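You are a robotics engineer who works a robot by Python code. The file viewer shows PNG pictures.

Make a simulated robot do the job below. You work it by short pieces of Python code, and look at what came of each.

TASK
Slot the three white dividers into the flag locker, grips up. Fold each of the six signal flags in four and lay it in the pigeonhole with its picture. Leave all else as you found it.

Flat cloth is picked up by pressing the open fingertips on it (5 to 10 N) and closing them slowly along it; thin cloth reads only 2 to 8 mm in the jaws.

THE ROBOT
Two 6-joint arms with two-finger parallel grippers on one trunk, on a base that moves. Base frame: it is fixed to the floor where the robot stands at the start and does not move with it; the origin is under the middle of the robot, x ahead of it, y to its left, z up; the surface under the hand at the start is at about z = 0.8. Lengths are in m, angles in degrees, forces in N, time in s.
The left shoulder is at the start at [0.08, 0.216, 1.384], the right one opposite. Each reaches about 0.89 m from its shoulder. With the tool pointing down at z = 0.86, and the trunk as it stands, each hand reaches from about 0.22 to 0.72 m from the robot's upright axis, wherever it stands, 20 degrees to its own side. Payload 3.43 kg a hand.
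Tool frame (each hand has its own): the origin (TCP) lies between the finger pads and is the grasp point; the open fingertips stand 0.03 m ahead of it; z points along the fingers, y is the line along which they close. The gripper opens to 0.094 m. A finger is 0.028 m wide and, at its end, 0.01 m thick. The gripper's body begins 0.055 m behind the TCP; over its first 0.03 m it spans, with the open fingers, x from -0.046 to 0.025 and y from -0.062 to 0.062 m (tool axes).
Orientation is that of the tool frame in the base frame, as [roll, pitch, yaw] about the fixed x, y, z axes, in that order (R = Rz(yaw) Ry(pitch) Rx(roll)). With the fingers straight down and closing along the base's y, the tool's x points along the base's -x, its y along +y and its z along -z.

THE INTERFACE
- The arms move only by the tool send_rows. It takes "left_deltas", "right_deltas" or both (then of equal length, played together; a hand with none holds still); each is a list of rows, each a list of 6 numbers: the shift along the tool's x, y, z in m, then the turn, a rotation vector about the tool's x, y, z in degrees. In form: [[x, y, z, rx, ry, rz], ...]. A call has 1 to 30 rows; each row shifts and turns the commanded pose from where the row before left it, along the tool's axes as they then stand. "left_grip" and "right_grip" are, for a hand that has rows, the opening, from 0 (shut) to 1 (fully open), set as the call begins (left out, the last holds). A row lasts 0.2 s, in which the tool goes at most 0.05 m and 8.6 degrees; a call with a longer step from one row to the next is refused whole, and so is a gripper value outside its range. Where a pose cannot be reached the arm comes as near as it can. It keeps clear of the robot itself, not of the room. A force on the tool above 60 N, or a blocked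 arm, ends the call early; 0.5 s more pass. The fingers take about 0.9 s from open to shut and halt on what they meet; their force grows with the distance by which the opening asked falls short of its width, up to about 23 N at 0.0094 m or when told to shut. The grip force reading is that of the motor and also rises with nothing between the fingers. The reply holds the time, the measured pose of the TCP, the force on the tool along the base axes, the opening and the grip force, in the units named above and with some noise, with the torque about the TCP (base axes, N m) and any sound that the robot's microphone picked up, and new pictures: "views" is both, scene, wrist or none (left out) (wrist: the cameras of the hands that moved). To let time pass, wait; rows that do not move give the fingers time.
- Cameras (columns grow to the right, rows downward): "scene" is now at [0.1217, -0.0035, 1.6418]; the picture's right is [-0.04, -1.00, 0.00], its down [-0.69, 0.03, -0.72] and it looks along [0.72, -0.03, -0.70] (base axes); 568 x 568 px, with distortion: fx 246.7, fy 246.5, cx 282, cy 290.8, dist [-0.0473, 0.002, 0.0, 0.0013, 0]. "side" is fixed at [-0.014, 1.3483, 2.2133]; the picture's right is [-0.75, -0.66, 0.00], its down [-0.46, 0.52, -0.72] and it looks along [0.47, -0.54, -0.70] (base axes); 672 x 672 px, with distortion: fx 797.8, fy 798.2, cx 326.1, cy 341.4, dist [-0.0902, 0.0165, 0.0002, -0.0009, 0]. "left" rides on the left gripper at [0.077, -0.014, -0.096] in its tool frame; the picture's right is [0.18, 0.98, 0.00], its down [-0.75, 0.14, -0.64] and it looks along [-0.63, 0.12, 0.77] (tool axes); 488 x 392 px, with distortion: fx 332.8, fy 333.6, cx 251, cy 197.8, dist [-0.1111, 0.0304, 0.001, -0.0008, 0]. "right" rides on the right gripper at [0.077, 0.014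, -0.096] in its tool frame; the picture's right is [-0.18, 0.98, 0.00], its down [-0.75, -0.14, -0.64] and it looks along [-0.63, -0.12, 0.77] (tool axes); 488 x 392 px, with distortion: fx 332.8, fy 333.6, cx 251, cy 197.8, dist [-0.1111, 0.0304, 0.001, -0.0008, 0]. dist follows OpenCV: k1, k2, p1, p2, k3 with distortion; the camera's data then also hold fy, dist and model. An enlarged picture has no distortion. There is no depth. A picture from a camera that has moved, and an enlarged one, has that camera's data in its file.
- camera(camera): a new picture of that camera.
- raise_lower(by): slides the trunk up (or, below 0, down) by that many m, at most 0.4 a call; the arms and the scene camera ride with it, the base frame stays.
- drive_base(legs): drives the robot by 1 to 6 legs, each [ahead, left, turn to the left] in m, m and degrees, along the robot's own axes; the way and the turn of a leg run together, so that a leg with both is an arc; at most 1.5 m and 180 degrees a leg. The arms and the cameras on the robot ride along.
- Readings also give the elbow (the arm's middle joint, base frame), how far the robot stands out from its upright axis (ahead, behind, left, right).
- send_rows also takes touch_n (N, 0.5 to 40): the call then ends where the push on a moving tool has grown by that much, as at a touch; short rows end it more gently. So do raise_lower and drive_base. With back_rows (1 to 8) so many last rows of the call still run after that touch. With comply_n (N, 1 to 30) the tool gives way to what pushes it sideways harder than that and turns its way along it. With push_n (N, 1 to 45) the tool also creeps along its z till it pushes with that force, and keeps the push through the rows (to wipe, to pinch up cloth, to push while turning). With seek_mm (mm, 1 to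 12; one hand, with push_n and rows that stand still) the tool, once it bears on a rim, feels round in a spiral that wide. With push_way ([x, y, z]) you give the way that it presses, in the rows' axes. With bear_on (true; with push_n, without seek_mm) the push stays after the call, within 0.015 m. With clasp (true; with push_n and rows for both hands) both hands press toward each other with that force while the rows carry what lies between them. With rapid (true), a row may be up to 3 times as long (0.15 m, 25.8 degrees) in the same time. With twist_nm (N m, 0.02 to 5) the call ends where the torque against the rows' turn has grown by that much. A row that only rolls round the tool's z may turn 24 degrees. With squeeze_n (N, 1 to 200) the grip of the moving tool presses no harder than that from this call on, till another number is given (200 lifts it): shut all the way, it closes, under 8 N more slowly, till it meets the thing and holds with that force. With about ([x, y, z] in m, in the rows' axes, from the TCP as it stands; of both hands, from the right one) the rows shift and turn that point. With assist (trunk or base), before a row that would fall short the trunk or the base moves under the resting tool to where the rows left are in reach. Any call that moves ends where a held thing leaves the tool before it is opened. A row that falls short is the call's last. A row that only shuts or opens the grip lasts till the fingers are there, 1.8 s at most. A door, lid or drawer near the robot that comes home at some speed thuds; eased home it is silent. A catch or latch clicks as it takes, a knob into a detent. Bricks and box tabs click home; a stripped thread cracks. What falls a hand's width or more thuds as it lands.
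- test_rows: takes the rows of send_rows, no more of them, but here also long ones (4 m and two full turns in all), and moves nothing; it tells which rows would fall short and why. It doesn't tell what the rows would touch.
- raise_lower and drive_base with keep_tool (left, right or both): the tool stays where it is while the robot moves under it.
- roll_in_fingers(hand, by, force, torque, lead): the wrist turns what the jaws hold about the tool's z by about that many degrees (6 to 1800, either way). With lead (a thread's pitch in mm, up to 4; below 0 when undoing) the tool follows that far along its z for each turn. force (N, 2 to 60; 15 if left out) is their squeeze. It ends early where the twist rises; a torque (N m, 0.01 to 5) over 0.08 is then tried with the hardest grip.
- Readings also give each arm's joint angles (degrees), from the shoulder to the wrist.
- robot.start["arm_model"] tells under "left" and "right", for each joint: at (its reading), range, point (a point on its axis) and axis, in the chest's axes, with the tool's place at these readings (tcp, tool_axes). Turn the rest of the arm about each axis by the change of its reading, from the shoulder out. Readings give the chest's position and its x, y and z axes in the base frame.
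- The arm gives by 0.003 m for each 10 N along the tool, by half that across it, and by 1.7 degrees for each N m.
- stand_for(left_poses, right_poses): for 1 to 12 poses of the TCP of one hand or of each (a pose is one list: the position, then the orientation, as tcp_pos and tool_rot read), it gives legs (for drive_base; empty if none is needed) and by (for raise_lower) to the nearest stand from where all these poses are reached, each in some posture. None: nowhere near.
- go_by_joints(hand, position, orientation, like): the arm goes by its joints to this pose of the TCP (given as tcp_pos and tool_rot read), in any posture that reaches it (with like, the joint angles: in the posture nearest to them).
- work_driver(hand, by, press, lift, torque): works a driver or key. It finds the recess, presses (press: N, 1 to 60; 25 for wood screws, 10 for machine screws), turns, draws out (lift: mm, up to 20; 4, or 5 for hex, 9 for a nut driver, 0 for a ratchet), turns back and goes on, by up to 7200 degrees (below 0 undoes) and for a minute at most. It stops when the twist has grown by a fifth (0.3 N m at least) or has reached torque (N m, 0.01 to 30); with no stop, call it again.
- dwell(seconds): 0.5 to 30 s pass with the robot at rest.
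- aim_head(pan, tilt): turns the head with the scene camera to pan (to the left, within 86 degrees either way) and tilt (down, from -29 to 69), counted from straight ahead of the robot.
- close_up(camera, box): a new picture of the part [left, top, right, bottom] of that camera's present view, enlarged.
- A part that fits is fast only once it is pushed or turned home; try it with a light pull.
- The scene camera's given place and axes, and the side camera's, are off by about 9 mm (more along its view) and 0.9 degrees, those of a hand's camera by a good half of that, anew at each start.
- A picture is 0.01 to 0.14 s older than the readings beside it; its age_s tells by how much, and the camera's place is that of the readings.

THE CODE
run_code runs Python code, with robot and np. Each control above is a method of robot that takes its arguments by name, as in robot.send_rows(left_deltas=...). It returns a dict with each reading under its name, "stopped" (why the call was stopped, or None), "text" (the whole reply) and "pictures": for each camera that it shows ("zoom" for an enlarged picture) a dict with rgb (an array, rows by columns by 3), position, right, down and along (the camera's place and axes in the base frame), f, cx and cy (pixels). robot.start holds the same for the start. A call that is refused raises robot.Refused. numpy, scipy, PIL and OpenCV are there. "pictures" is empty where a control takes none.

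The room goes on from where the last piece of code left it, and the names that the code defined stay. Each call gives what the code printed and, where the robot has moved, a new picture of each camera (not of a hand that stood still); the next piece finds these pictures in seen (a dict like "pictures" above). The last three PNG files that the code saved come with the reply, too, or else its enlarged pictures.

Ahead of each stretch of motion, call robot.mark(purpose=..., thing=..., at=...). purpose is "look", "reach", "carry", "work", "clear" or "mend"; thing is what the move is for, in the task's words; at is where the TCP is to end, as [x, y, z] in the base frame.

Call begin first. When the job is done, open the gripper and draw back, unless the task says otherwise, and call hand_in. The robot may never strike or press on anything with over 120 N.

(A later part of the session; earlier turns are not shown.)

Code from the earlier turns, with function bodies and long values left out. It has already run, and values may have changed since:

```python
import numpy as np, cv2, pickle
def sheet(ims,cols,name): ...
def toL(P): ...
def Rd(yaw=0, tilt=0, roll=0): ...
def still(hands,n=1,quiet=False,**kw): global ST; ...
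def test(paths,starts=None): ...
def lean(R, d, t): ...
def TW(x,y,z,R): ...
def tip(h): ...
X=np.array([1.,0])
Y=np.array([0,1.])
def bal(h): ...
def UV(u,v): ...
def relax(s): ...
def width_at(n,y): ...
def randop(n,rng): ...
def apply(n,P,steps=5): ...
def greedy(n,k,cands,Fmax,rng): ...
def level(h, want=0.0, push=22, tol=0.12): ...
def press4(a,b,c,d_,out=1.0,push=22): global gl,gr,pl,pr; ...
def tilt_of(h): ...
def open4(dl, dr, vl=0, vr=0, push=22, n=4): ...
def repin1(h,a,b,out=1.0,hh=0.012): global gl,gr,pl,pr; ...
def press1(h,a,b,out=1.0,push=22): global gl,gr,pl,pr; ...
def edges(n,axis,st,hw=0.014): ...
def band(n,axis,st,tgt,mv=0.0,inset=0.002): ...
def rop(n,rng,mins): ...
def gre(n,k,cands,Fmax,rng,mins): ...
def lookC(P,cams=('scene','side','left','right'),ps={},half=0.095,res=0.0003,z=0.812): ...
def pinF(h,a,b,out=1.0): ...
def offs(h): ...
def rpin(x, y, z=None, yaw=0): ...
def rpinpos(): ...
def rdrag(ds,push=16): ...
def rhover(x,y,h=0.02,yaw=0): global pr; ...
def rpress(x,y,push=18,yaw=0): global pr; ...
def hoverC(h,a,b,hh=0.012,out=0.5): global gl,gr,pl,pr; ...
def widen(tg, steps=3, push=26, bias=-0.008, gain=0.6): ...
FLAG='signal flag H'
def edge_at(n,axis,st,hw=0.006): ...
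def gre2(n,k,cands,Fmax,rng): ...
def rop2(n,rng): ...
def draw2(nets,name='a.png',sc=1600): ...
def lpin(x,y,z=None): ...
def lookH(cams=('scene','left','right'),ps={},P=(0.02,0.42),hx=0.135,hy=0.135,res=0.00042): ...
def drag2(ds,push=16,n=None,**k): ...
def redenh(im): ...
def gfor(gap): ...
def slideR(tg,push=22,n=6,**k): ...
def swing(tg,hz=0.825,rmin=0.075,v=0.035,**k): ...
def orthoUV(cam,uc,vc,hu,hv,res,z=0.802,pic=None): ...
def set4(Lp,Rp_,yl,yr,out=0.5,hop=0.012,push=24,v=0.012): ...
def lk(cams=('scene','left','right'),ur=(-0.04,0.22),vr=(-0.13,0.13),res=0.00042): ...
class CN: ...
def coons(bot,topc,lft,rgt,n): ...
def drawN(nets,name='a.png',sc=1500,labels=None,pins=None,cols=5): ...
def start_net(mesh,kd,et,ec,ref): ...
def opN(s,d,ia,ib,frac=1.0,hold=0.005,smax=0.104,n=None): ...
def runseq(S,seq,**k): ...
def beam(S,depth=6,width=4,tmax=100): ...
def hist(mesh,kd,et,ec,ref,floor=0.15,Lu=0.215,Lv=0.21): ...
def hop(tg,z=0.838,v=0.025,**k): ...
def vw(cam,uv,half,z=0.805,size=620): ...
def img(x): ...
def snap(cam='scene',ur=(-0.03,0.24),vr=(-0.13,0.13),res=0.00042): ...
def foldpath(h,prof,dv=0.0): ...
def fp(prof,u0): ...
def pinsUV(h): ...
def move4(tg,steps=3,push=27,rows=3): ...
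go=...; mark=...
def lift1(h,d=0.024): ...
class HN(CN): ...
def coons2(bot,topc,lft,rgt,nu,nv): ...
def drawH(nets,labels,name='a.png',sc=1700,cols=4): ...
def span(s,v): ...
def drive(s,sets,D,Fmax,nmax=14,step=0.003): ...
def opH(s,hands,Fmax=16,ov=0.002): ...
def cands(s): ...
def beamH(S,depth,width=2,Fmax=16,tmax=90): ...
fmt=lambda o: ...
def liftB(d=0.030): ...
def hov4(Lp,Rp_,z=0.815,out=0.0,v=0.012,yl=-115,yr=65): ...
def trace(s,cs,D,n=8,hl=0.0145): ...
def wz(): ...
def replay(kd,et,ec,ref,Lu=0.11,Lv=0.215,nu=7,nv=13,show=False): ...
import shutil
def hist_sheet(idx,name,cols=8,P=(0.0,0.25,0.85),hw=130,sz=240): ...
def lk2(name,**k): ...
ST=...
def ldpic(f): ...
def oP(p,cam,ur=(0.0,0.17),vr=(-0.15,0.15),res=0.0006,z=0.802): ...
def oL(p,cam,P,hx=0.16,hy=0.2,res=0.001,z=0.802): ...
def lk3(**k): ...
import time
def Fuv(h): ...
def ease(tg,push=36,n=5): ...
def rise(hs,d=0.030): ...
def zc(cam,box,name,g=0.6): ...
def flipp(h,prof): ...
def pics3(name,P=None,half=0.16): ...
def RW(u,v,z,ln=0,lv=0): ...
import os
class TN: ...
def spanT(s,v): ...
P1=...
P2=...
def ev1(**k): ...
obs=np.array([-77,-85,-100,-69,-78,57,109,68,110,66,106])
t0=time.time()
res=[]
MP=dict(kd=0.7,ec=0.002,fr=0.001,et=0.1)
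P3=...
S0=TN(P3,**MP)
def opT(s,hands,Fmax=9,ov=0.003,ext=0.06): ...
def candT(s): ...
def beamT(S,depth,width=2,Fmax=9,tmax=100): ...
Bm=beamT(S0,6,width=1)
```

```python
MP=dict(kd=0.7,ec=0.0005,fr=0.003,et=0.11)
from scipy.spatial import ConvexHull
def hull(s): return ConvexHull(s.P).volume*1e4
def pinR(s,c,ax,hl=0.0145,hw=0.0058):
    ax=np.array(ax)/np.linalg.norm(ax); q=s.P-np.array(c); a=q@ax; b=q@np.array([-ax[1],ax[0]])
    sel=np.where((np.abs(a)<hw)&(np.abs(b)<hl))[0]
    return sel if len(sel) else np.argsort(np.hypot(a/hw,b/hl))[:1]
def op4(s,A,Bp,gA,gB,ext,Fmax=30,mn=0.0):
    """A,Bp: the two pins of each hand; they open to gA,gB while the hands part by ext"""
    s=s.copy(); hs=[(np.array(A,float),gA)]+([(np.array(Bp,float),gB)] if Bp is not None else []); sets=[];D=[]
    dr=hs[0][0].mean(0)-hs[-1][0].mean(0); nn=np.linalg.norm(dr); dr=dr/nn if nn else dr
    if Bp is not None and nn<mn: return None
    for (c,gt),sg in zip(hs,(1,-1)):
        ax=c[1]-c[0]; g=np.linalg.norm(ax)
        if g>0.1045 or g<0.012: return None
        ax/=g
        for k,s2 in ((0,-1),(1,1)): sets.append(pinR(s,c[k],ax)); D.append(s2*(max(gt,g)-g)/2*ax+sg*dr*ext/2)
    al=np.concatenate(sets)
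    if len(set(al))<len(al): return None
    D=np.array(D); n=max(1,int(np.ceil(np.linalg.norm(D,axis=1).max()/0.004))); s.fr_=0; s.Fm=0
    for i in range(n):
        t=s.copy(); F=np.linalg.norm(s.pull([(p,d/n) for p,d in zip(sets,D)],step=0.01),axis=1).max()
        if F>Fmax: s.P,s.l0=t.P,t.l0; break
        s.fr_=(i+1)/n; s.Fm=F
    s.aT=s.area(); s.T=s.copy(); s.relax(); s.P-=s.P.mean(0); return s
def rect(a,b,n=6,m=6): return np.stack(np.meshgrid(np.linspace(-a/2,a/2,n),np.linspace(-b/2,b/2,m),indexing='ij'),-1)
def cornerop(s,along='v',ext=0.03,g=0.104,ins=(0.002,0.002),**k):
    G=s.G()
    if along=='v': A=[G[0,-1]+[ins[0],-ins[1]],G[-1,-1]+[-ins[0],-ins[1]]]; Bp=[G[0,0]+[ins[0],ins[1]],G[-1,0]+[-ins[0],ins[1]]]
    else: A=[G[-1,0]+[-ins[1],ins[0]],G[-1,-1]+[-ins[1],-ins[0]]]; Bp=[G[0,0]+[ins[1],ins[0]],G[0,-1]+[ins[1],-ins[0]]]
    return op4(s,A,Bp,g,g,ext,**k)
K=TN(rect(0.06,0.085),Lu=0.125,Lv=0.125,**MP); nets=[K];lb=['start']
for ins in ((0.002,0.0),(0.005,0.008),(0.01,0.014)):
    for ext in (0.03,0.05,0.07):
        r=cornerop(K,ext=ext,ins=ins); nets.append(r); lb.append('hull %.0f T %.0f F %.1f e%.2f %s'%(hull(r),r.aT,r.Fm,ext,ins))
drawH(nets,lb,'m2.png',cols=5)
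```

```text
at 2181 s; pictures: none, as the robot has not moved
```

View /workdir/runs/start0/m2.png

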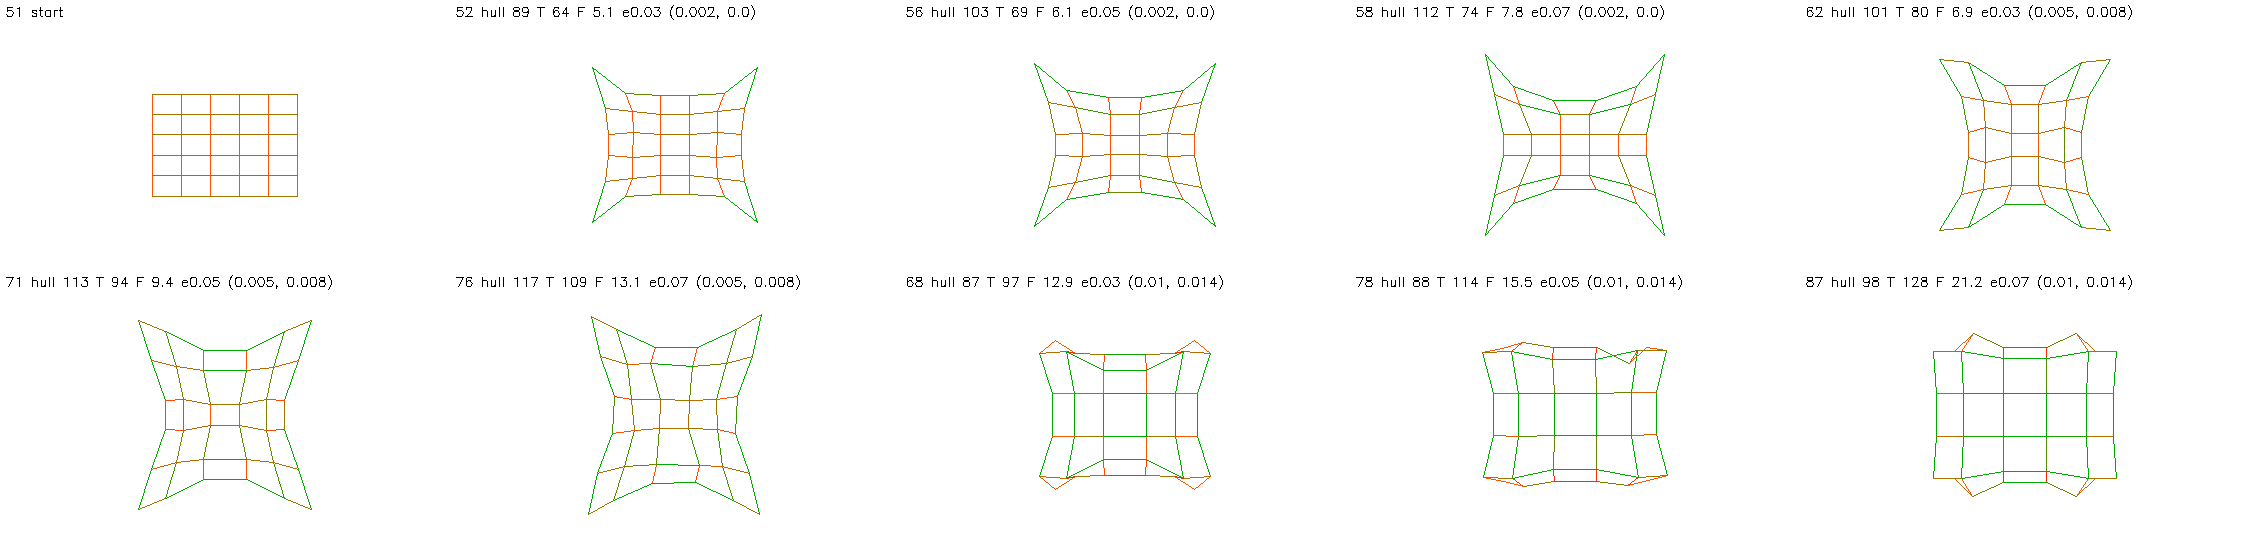

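```python
import scipy.sparse as sp
from scipy.linalg import solveh_banded
def solveB(s,fix,it=10):
    N=len(s.P); free=np.ones(N,bool); free[fix]=False; P0=s.P.copy(); P=P0.copy(); kk=s.k/s.L0; hi=s.et*s.L0; lo=-s.ec*s.L0; cap=s.L0*(1+s.et); flo=0.12*s.L0
    a_,b_=s.E[:,0],s.E[:,1]; lo_=np.minimum(a_,b_); hi_=np.maximum(a_,b_); bw=2*int((hi_-lo_).max())+1; fm=(free[a_]&free[b_]); M=2*N; fr=s.fr*s.et
    def en(P):
        d=P[b_]-P[a_]; l=np.sqrt((d*d).sum(1)+1e-12); e=l-s.l0; c=np.clip(e,lo,hi); ov=np.maximum(l-cap,0); un=np.minimum(l-flo,0); dp=P-P0; r=np.sqrt((dp*dp).sum(1)+2.5e-7)
        return (kk*(c*(e-0.5*c)+0.5*s.kc*ov*ov+0.5*un*un)).sum()+fr*r.sum(),d,l,e,kk*(c+s.kc*ov+un),ov,un,dp,r
    sc_=lambda w:np.stack([np.bincount(b_,w[:,i],N)-np.bincount(a_,w[:,i],N) for i in(0,1)],1)
    E0,d,l,e,F,ov,un,dp,r=en(P)
    for _ in range(it):
        n=d/l[:,None]; g=(sc_(n*F[:,None])+fr*dp/r[:,None])*free[:,None]
        kt=kk*(np.where(e>hi,hi/np.maximum(e,1e-9)*0.15,np.where(e<lo,lo/np.minimum(e,-1e-9)*0.15,1.0))+s.kc*(ov>0)+(un<0)); kg=np.maximum(F/l,0)
        wxx=(kt-kg)*n[:,0]**2+kg; wyy=(kt-kg)*n[:,1]**2+kg; wxy=(kt-kg)*n[:,0]*n[:,1]; ab=np.zeros((bw+1,M)); dg=fr/r+1e-3
        nb=lambda w:np.bincount(a_,w,N)+np.bincount(b_,w,N)
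        ab[0,0::2]=nb(wxx)+dg; ab[0,1::2]=nb(wyy)+dg; ab[1,0::2]=nb(wxy); o_=2*(hi_-lo_)
        ab[o_,2*lo_]-=wxx*fm; ab[o_,2*lo_+1]-=wyy*fm; ab[o_+1,2*lo_]-=wxy*fm; ab[o_-1,2*lo_+1]-=wxy*fm
        st=-solveh_banded(ab,g.ravel(),lower=True,check_finite=False).reshape(N,2)*free[:,None]; t=min(1,0.004/(np.abs(st).max()+1e-12))
        for _2 in range(8):
            o=en(P+t*st)
            if o[0]<=E0: break
            t*=0.4
        P=P+t*st; E0,d,l,e,F,ov,un,dp,r=o
        if t*np.abs(st).max()<4e-5: break
    s._F=sc_(d*(F/l)[:,None]); s.P=P; s.l0=np.clip(l-np.clip(e,lo,hi),flo,s.L0)
TN.solve=solveB
t0=time.time(); print(ev1(**MP),time.time()-t0)
def drawS(nets,labels,name,sc=1150,cols=5):
    ims=[]
    for s,lb in zip(nets,labels):
        im=np.full((380,380,3),255,np.uint8); c=s.P.mean(0); q=np.stack([190-(s.P[:,1]-c[1])*sc,200-(s.P[:,0]-c[0])*sc],-1).astype(int)
        for (a_,b_),l,L in list(zip(s.E,s.l0,s.L0))[:s.ns]:
            x=l/L; cv2.line(im,tuple(map(int,q[a_])),tuple(map(int,q[b_])),(int(255*min(1,2*(1-x))),int(170*x),0),1)
        for p in getattr(s,'pn',[]): cv2.circle(im,tuple(map(int,q[p])),4,(0,0,255),-1)
        cv2.putText(im,'%.0f h%.0f %s'%(s.area(),hull(s),lb),(5,16),0,0.45,(0,0,0)); ims.append(im)
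    sheet(ims,min(cols,len(ims)),name)
def idxop(s,ax,i0,i1,j0,j1,gA,gB,ext,**k):
    G=s.G() if ax==0 else s.G().transpose(1,0,2); I=s.I if ax==0 else s.I.T
    r=op4(s,[G[i0,j1],G[i1,j1]],[G[i0,j0],G[i1,j0]],gA,gB,ext,**k)
    if r is not None: r.pn=[I[i0,j1],I[i1,j1],I[i0,j0],I[i1,j0]]
    return r
Sg=TN(rect(0.105,0.19,11,11),Lu=0.25,Lv=0.25,**MP)
rng=np.random.default_rng(0)
def pot(s): return (s.l0/s.L0)[s.ns:].mean()
def search(S,depth,nc=90,Fmax=25,tmax=100,n=10,obj=lambda r:r.area(),mn=0.0):
    t0=time.time(); seq=[]; hs=[S]
    for d_ in range(depth):
        best=[]; tries=0
        while len(best)<nc and tries<3000:
            tries+=1; ax=rng.integers(2); i0,i1=np.sort(rng.choice(n+1,2,replace=False)); j0,j1=np.sort(rng.choice(n+1,2,replace=False))
            if i1-i0<2 or j1-j0<2: continue
            G=hs[-1].G() if ax==0 else hs[-1].G().transpose(1,0,2); L=np.linalg.norm(G[i0,j1]+G[i1,j1]-G[i0,j0]-G[i1,j0])/2
            ext=max(0.01,(j1-j0)*0.025*rng.uniform(1.0,1.6)-L); o=(int(ax),int(i0),int(i1),int(j0),int(j1),0.104,0.104,round(ext,3))
            r=idxop(hs[-1],*o,Fmax=Fmax,mn=mn)
            if r is not None: best.append((obj(r),o,r))
        best.sort(key=lambda x:-x[0]); seq.append(best[0][1]); hs.append(best[0][2]); r=best[0][2]
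        print(d_+1,[round(b[0],2) for b in best[:4]],best[0][1],'A %.0f fr %.2f F %.0f pot %.3f'%(r.area(),r.fr_,r.Fm,pot(r)),round(time.time()-t0))
        if time.time()-t0>tmax: break
    return seq,hs
print(pot(Sg))
seq,hs=search(Sg,8,nc=100,tmax=100)
drawS(hs,['start']+[str(o[:5]) for o in seq],'m3.png')
```

```text
(array([-82.6357, -90.5593, -98.4201, -66.2095, -83.6592,  54.1809,
       108.3527,  70.4125, 112.283 ,  72.1794, 111.752 ]), np.float64(5.722565829890341), np.float64(10.364983450692751)) 0.10698223114013672
0.6140032573203501
1 [np.float64(186.3), np.float64(185.01), np.float64(185.0), np.float64(184.15)] (0, 0, 8, 0, 3, 0.104, 0.104, np.float64(0.019)) A 186 fr 1.00 F 4 pot 0.599 7
2 [np.float64(178.75), np.float64(176.19), np.float64(175.55), np.float64(172.78)] (1, 8, 10, 0, 4, 0.104, 0.104, np.float64(0.081)) A 179 fr 0.57 F 24 pot 0.592 12
3 [np.float64(165.22), np.float64(161.97), np.float64(161.75), np.float64(159.71)] (1, 0, 4, 6, 10, 0.104, 0.104, np.float64(0.08)) A 165 fr 1.00 F 24 pot 0.585 17
4 [np.float64(153.55), np.float64(149.19), np.float64(148.55), np.float64(148.48)] (1, 0, 2, 6, 9, 0.104, 0.104, np.float64(0.034)) A 154 fr 0.50 F 23 pot 0.565 23
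5 [np.float64(146.05), np.float64(144.73), np.float64(142.04), np.float64(139.26)] (0, 6, 10, 8, 10, 0.104, 0.104, np.float64(0.03)) A 146 fr 0.92 F 24 pot 0.550 27
6 [np.float64(134.0), np.float64(133.06), np.float64(132.59), np.float64(132.46)] (1, 1, 4, 1, 8, 0.104, 0.104, np.float64(0.167)) A 134 fr 0.67 F 23 pot 0.542 32
7 [np.float64(126.01), np.float64(125.97), np.float64(125.45), np.float64(125.34)] (1, 1, 4, 7, 10, 0.104, 0.104, np.float64(0.07)) A 126 fr 0.73 F 24 pot 0.524 36
8 [np.float64(118.98), np.float64(117.29), np.float64(116.88), np.float64(116.15)] (1, 0, 2, 1, 6, 0.104, 0.104, np.float64(0.074)) A 119 fr 0.19 F 18 pot 0.507 39
at 2181 s; pictures: m3.png
```

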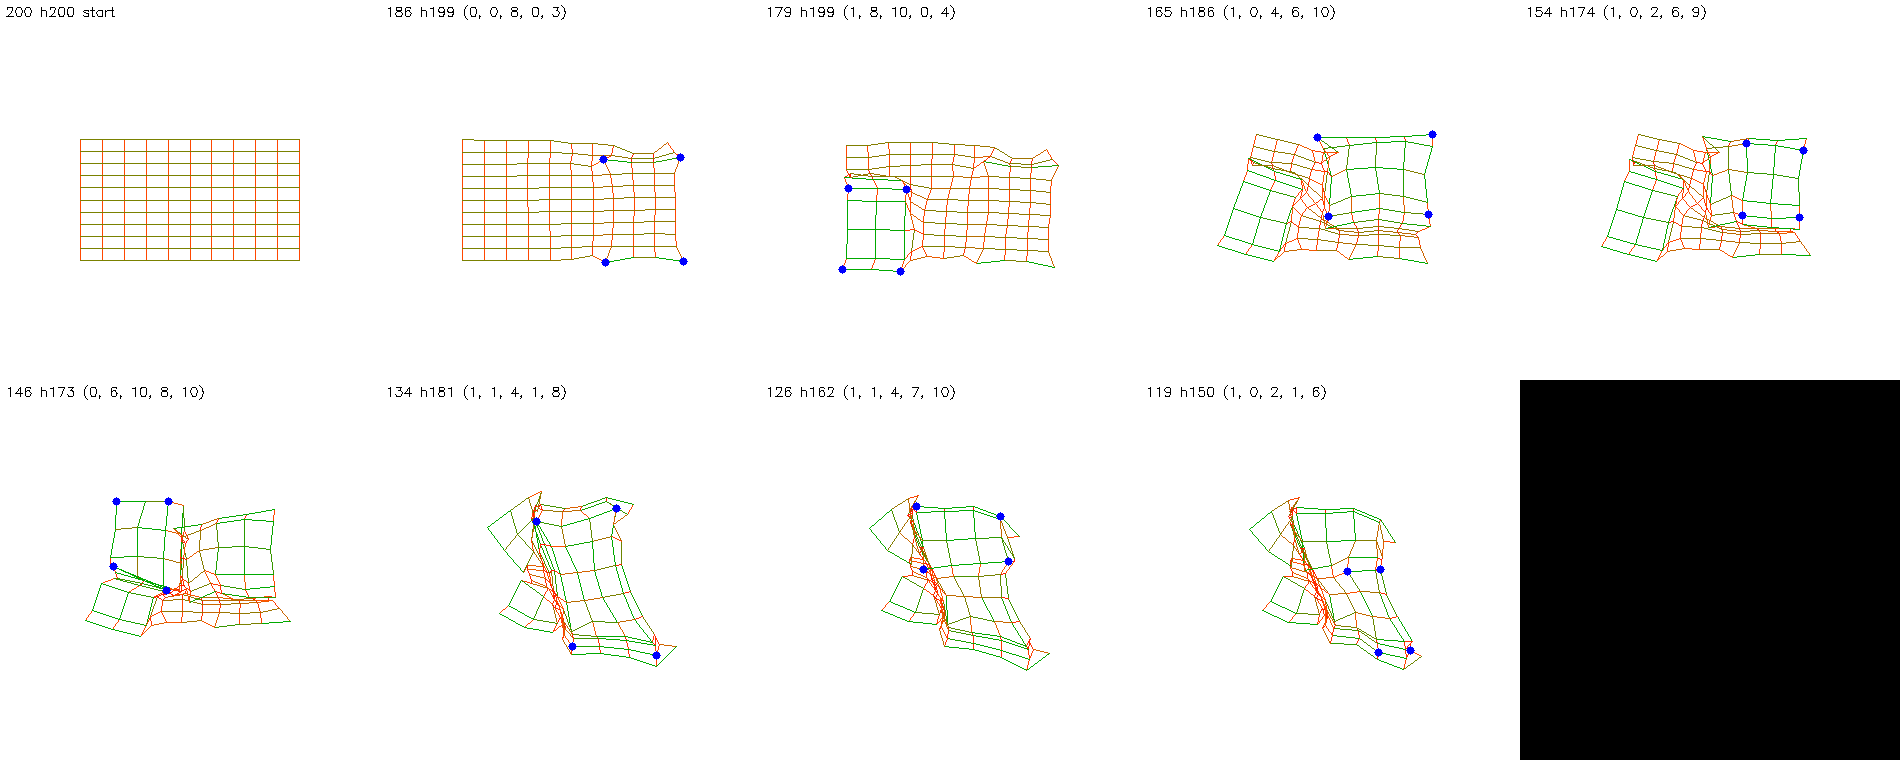

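```python
cP=UV(0.1075,0.018); RP=Rd(-21.5); m_=UV(0.116,-0.025)
pr=[TW(m_[0],m_[1],0.84,Rd(20)),TW(cP[0],cP[1],0.822,RP)]
r=test({'right':pr})
mark('reach',FLAG,(cP[0],cP[1],0.832))
if r['text'].startswith('every'): go({'right':pr},v=0.02,quiet=True,right_grip=gfor(0.036)); print(ST['stopped'],ST['right_finger_gap'])
lk3(ur=(0.03,0.17),vr=(-0.11,0.14),res=0.00036,cams=('scene','right'))
```

```text
every row is in reach
None 0.0356
at 2186 s; pictures: scene, right, side, w38.png
```

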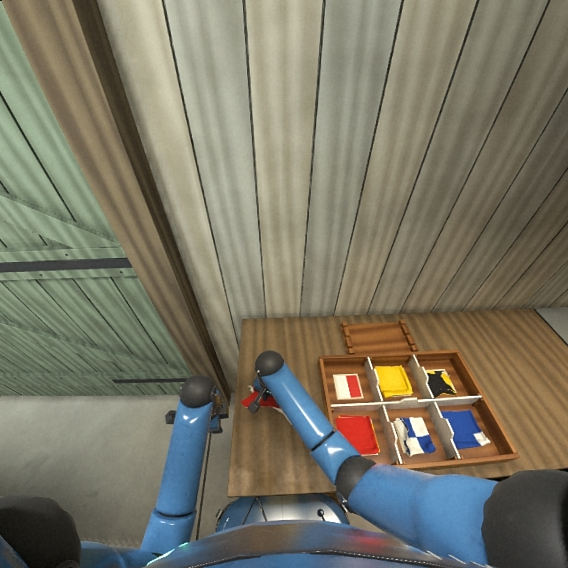

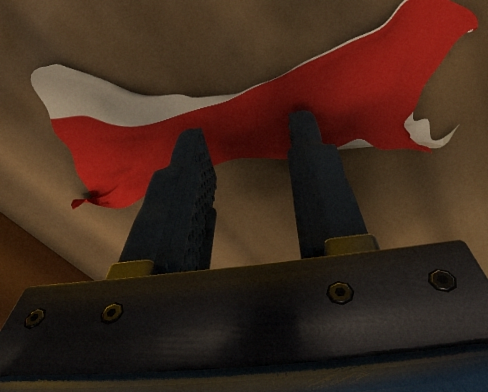

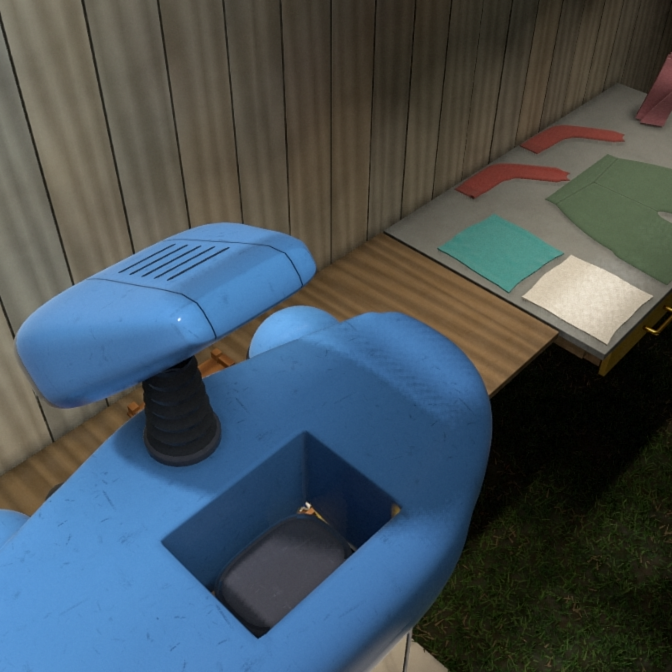

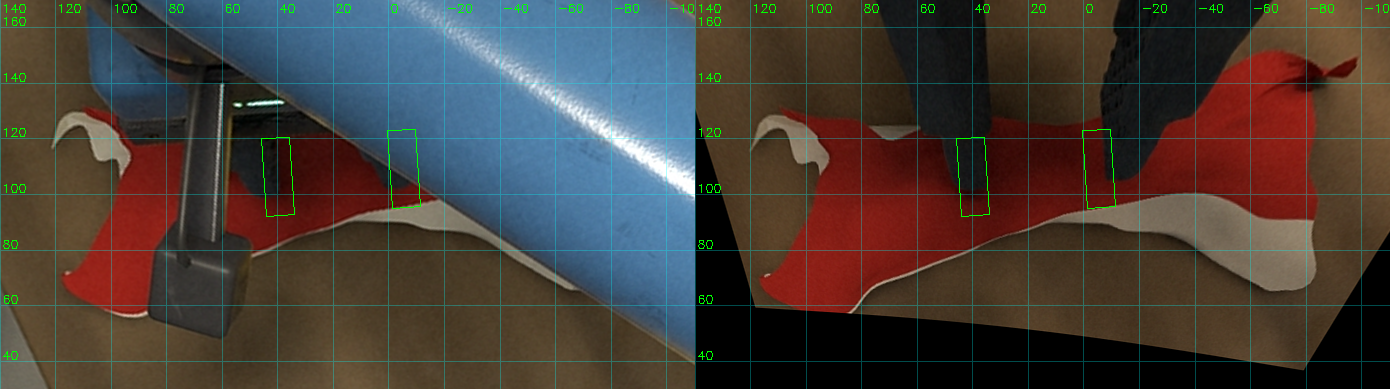

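View /workdir/runs/start0/w38.png

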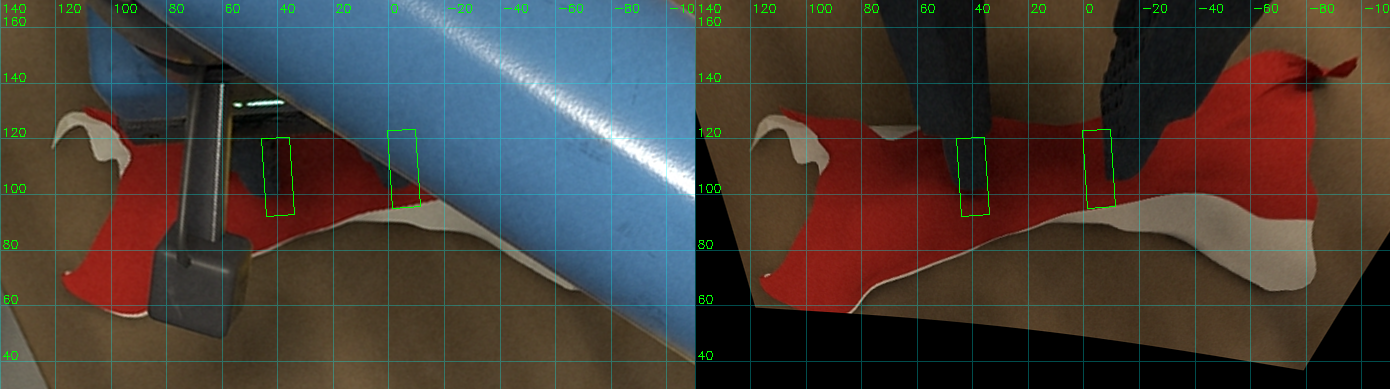

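```python
cP=UV(0.1075,0.015); RP=Rd(-21)
mark('reach',FLAG,(cP[0],cP[1],0.831))
go({'right':[TW(cP[0],cP[1],0.8035,RP)]},v=0.008,quiet=True)
still(['right'],n=4,quiet=True,push_n=12); bal('right')
still(['right'],n=12,quiet=True,push_n=12,squeeze_n=7.5,right_grip=0.0); print(ST['right_finger_gap'],ST['right_ft_force'],tip('right'))
still(['right'],n=3,quiet=True,squeeze_n=22,right_grip=0.0); print(ST['right_finger_gap'],ST['right_ft_force'],tip('right'))
pics3('p6.png')
```

```text
right F [-1.  -0.2 12. ] load share to the far/left finger -0.96 tilt 0.10 tip [0.0421 0.4288 0.8012] gap 0.0358
0.0024 [2.2, -1.2, 11.7] [0.0424 0.4293 0.8013]
0.0024 [2.2, -1.1, 11.6] [0.0424 0.4293 0.8013]
at 2195 s; pictures: scene, right, side
```

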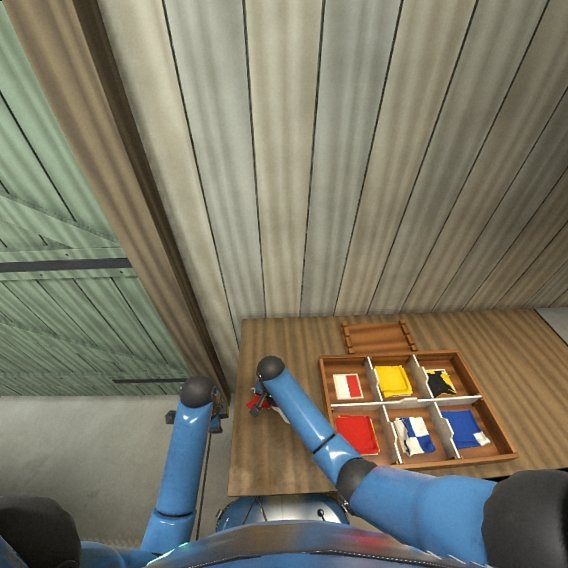

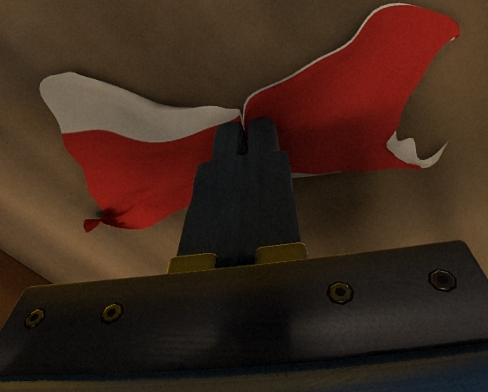

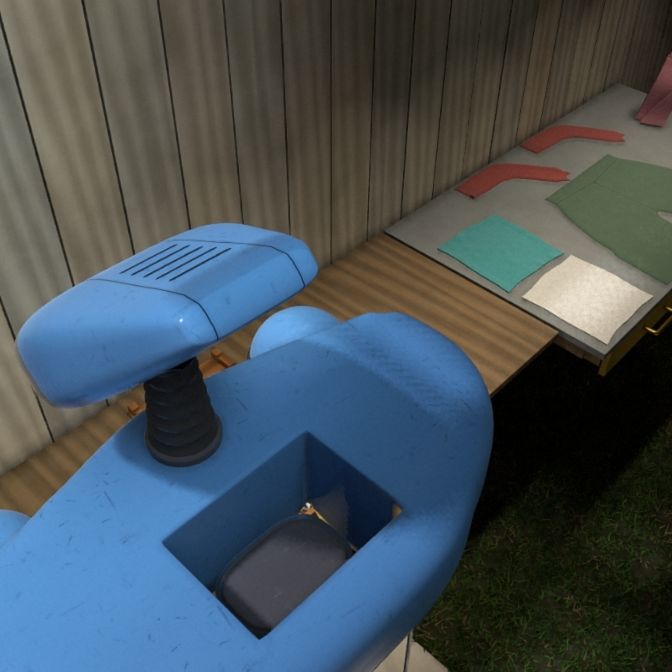

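```python
t=tip('right')
pr=[TW(t[0],t[1],0.825,RP),TW(t[0]+0.002,t[1],0.865,lean(Rd(-16),X,3)),TW(t[0]+0.012,t[1]-0.012,0.905,lean(Rd(-8),X,8))]
r=test({'right':pr}); mark('carry',FLAG,toL(pr[-1][0]))
if r['text'].startswith('every'): go({'right':pr},v=0.014,quiet=True); print(ST['stopped'],ST['right_finger_gap'])
pics3('p7.png',P=tip('right')[:2])
```

```text
every row is in reach
None 0.0022
at 2198 s; pictures: scene, right, side
```

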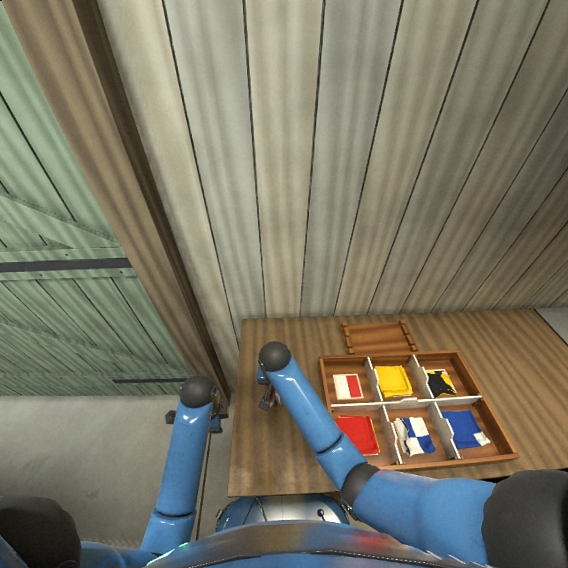

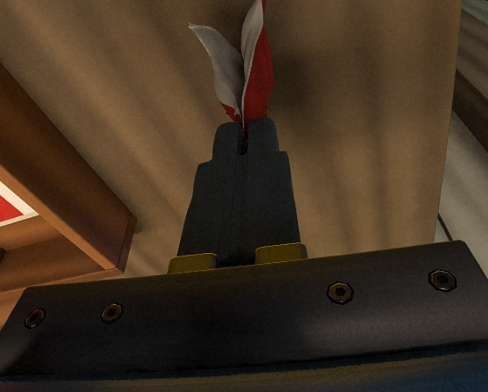

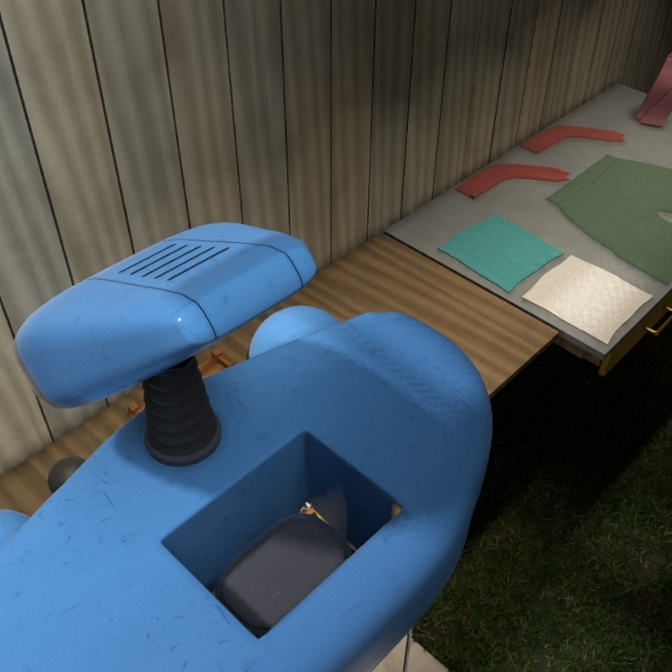

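View /workdir/runs/start0/p7.png

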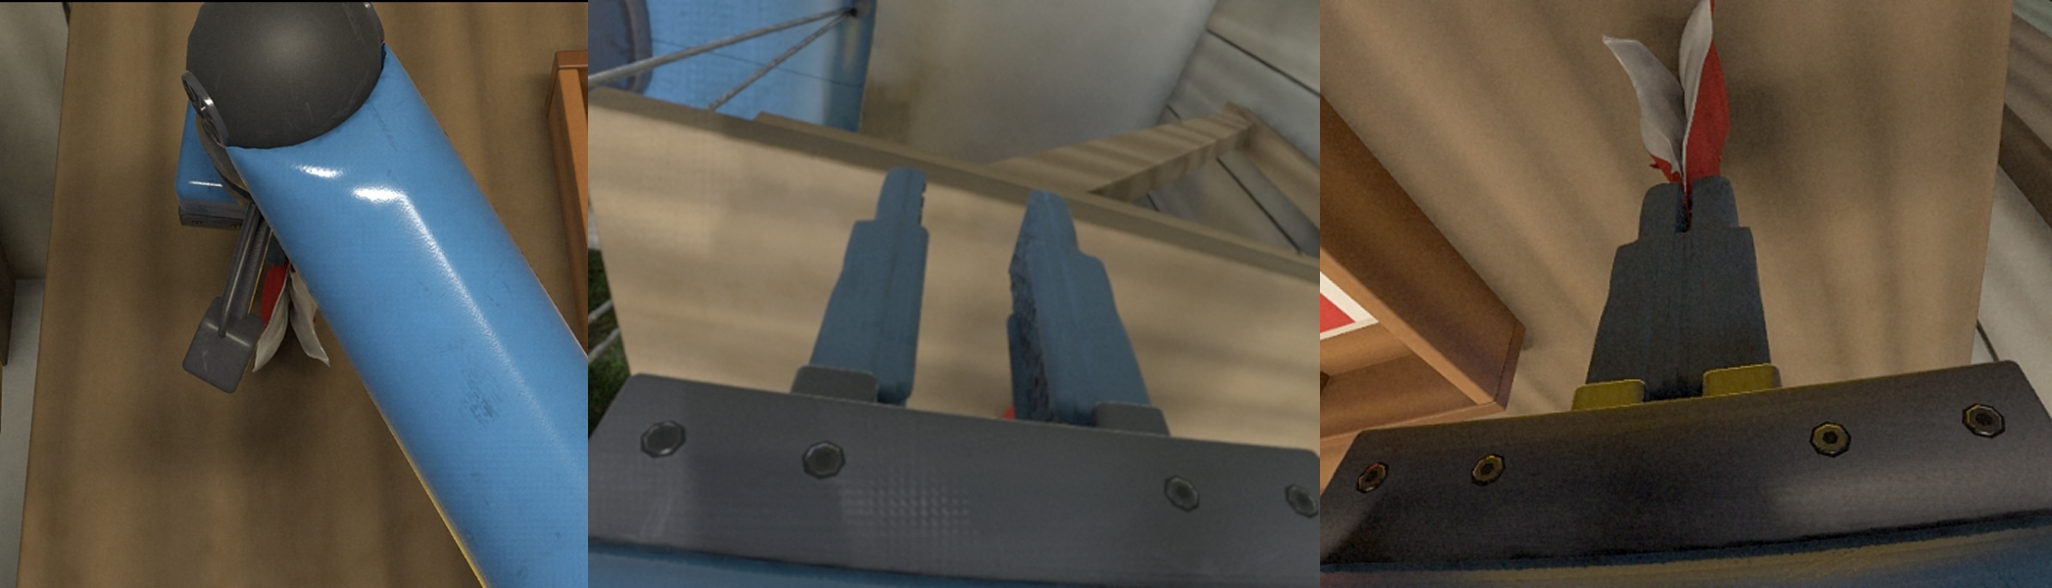

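```python
R_=Rd(0); xx=0.108
def LW(x,y,z,lx,ly):
    R=R_
    if ly: R=lean(R,Y,ly)
    if lx: R=lean(R,X,lx)
    return TW(x,y,z,R)
pr=[LW(0.085,0.35,0.916,8,5),LW(xx,0.28,0.916,8,12),LW(xx,0.235,0.903,6,17),LW(xx,0.198,0.885,3,17),LW(xx,0.175,0.862,0,17),LW(xx,0.160,0.840,0,17),LW(xx,0.151,0.823,0,17)]
r=test({'right':pr}); mark('carry',FLAG,toL(pr[-1][0]))
if r['text'].startswith('every'): go({'right':pr},v=0.014,quiet=True,pad=1); print(ST['stopped'],ST['right_finger_gap'],ST['right_ft_force'],tip('right'))
PH=(0.0845,0.1675)
def lc(name,cams=('scene','right'),P=PH,res=0.0003):
    lookC(P,cams=cams,res=res); os.replace('b.png',name)
lc('c1.png')
```

```text
every row is in reach
None 0.0022 [1.6, 0.2, 0.8] [0.1086 0.1508 0.8233]
at 2205 s; pictures: scene, right, side, c1.png
```

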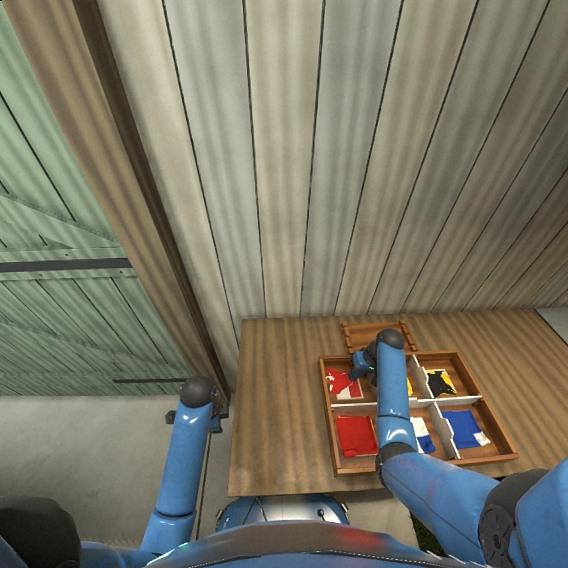

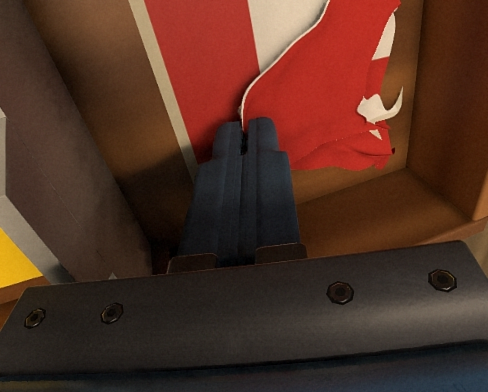

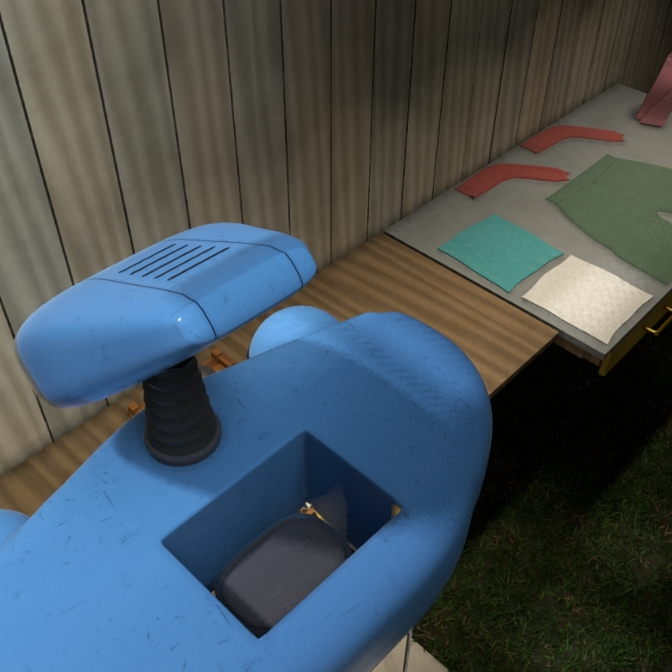

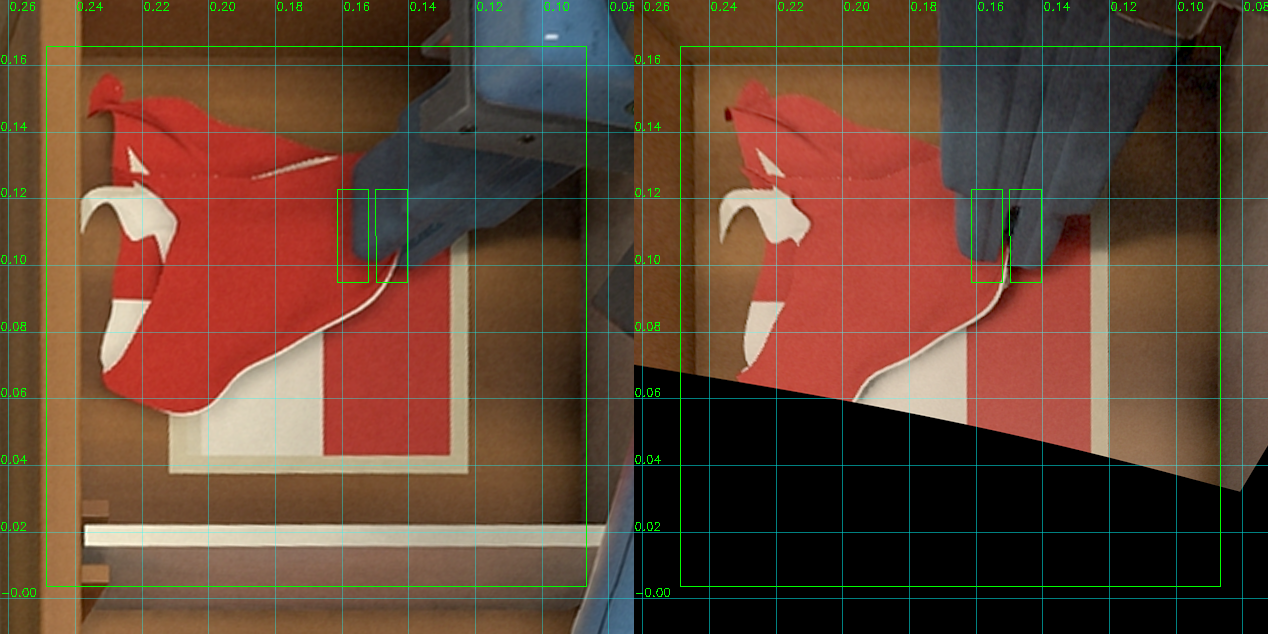

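View /workdir/runs/start0/c1.png

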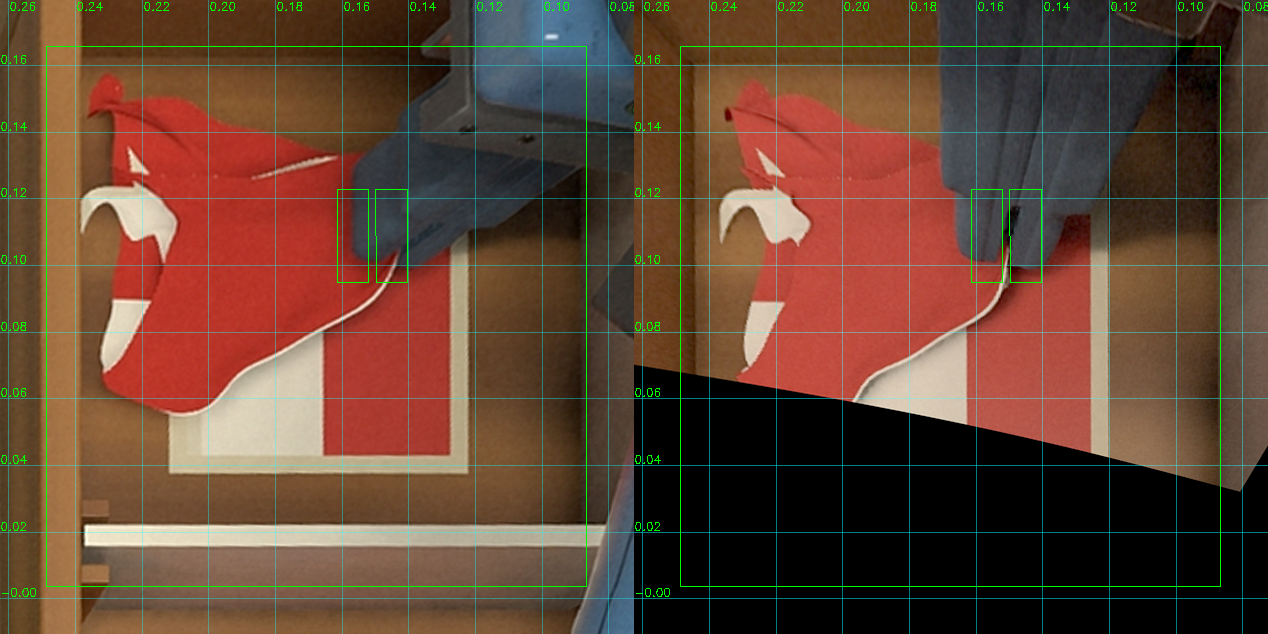

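```python
still(['right'],n=4,quiet=True,right_grip=0.14,squeeze_n=200)
pr=[LW(xx,0.139,0.827,0,17),LW(xx,0.128,0.848,0,17),LW(xx-0.004,0.125,0.885,4,8)]
mark('clear',FLAG,toL(pr[-1][0]))
r=test({'right':pr})
if r['text'].startswith('every'): go({'right':pr},v=0.012,quiet=True); print(ST['stopped'])
lc('c2.png')
```

```text
every row is in reach
None
at 2208 s; pictures: scene, right, side, c2.png
```

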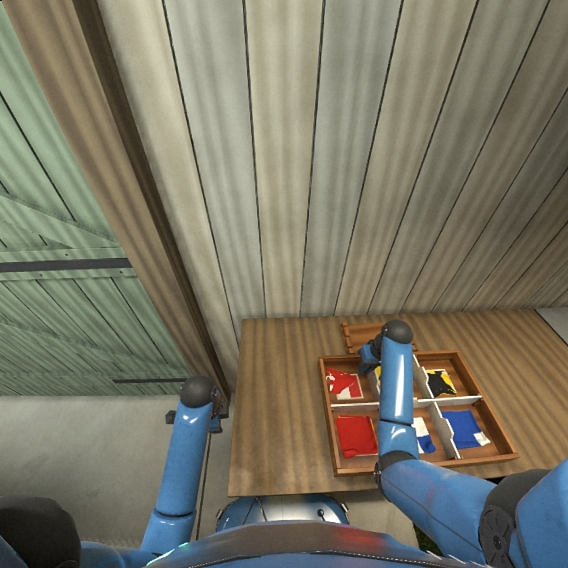

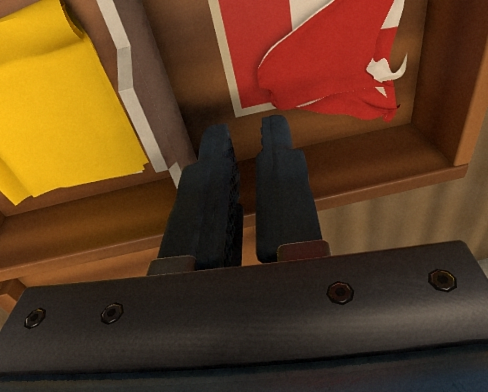

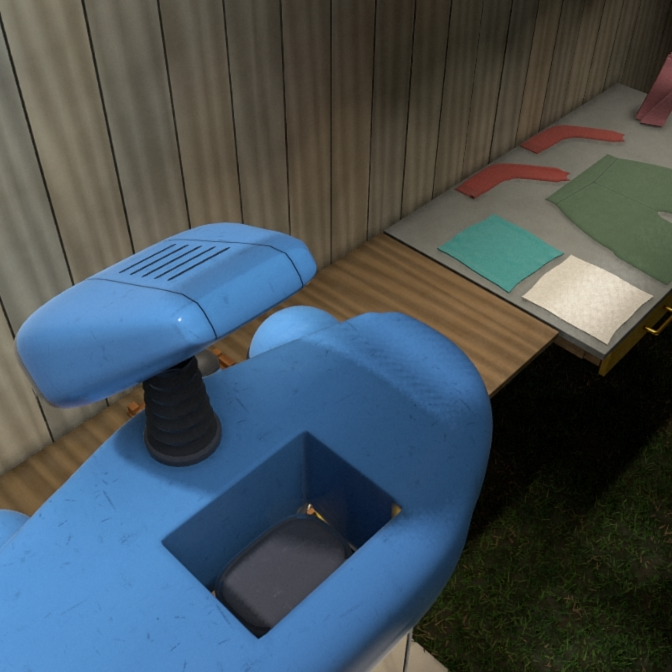

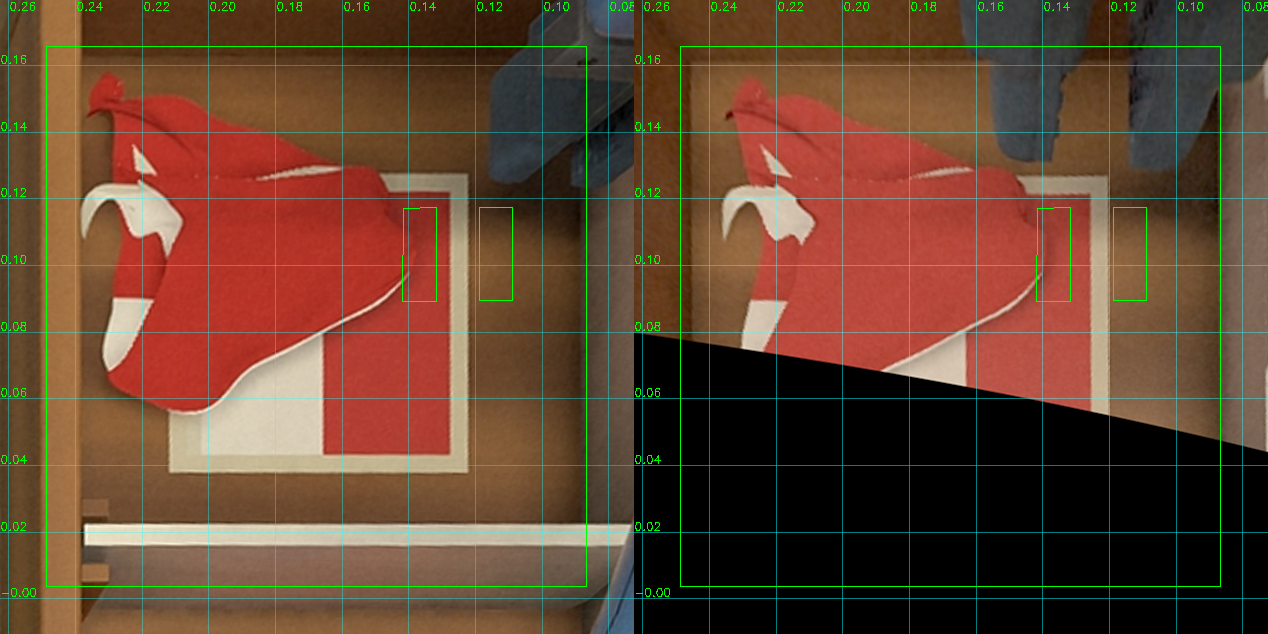

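```python
P4=coons2([(94,141),(85,156),(77,173),(68,190),(57,207),(65,230)],[(127,146),(128,162),(127,178),(126,195),(126,211),(129,224)],
 [(65,230),(77,225),(90,218),(103,213),(116,212),(129,224)],[(94,141),(100,139),(107,139),(114,141),(121,144),(127,146)],6,6)
K=TN(P4,Lu=0.125,Lv=0.125,**MP); print(K.area(),hull(K))
def pins_run(s,cs,ts,hl=(0.0145,0.0145,0.008,0.008),Fmax=99):
    s=s.copy(); sets=[pinR(s,c,(1,0),hl=h) for c,h in zip(cs,hl)]; s.pn=np.concatenate(sets); Fm=np.zeros(4); last=cs
    for t in ts:
        n=int(np.ceil(np.abs(np.subtract(t,last)).max()/0.004))
        for i in range(n): Fm=np.maximum(Fm,np.linalg.norm(s.pull([(p,np.subtract(b,a)/n) for p,a,b in zip(sets,last,t)],step=0.01),axis=1))
        last=t
    s.aT=s.area(); s.T=s.copy(); s.relax(); s.Fm=Fm; return s
nets=[K];lb=['start']
cs=[(0.068,0.218),(0.124,0.218),(0.096,0.148),(0.124,0.151)]
for ts in ([[(0.03,0.222),(0.124,0.222),(0.03,0.135),(0.132,0.135)]],
           [[(0.03,0.222),(0.124,0.222),(0.03,0.115),(0.132,0.115)]],
           [[(0.03,0.222),(0.124,0.222),(0.03,0.097),(0.132,0.097)]],
           [[(0.045,0.222),(0.124,0.222),(0.045,0.115),(0.128,0.115)]]):
    r=pins_run(K,cs,ts); nets+=[r.T,r]; lb+=['taut','F %s'%r.Fm.round(0)]
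drawS(nets,lb,'m4.png',sc=2200)
```

```text
41.75499999999999 48.519999999999975
at 2208 s; pictures: m4.png
```

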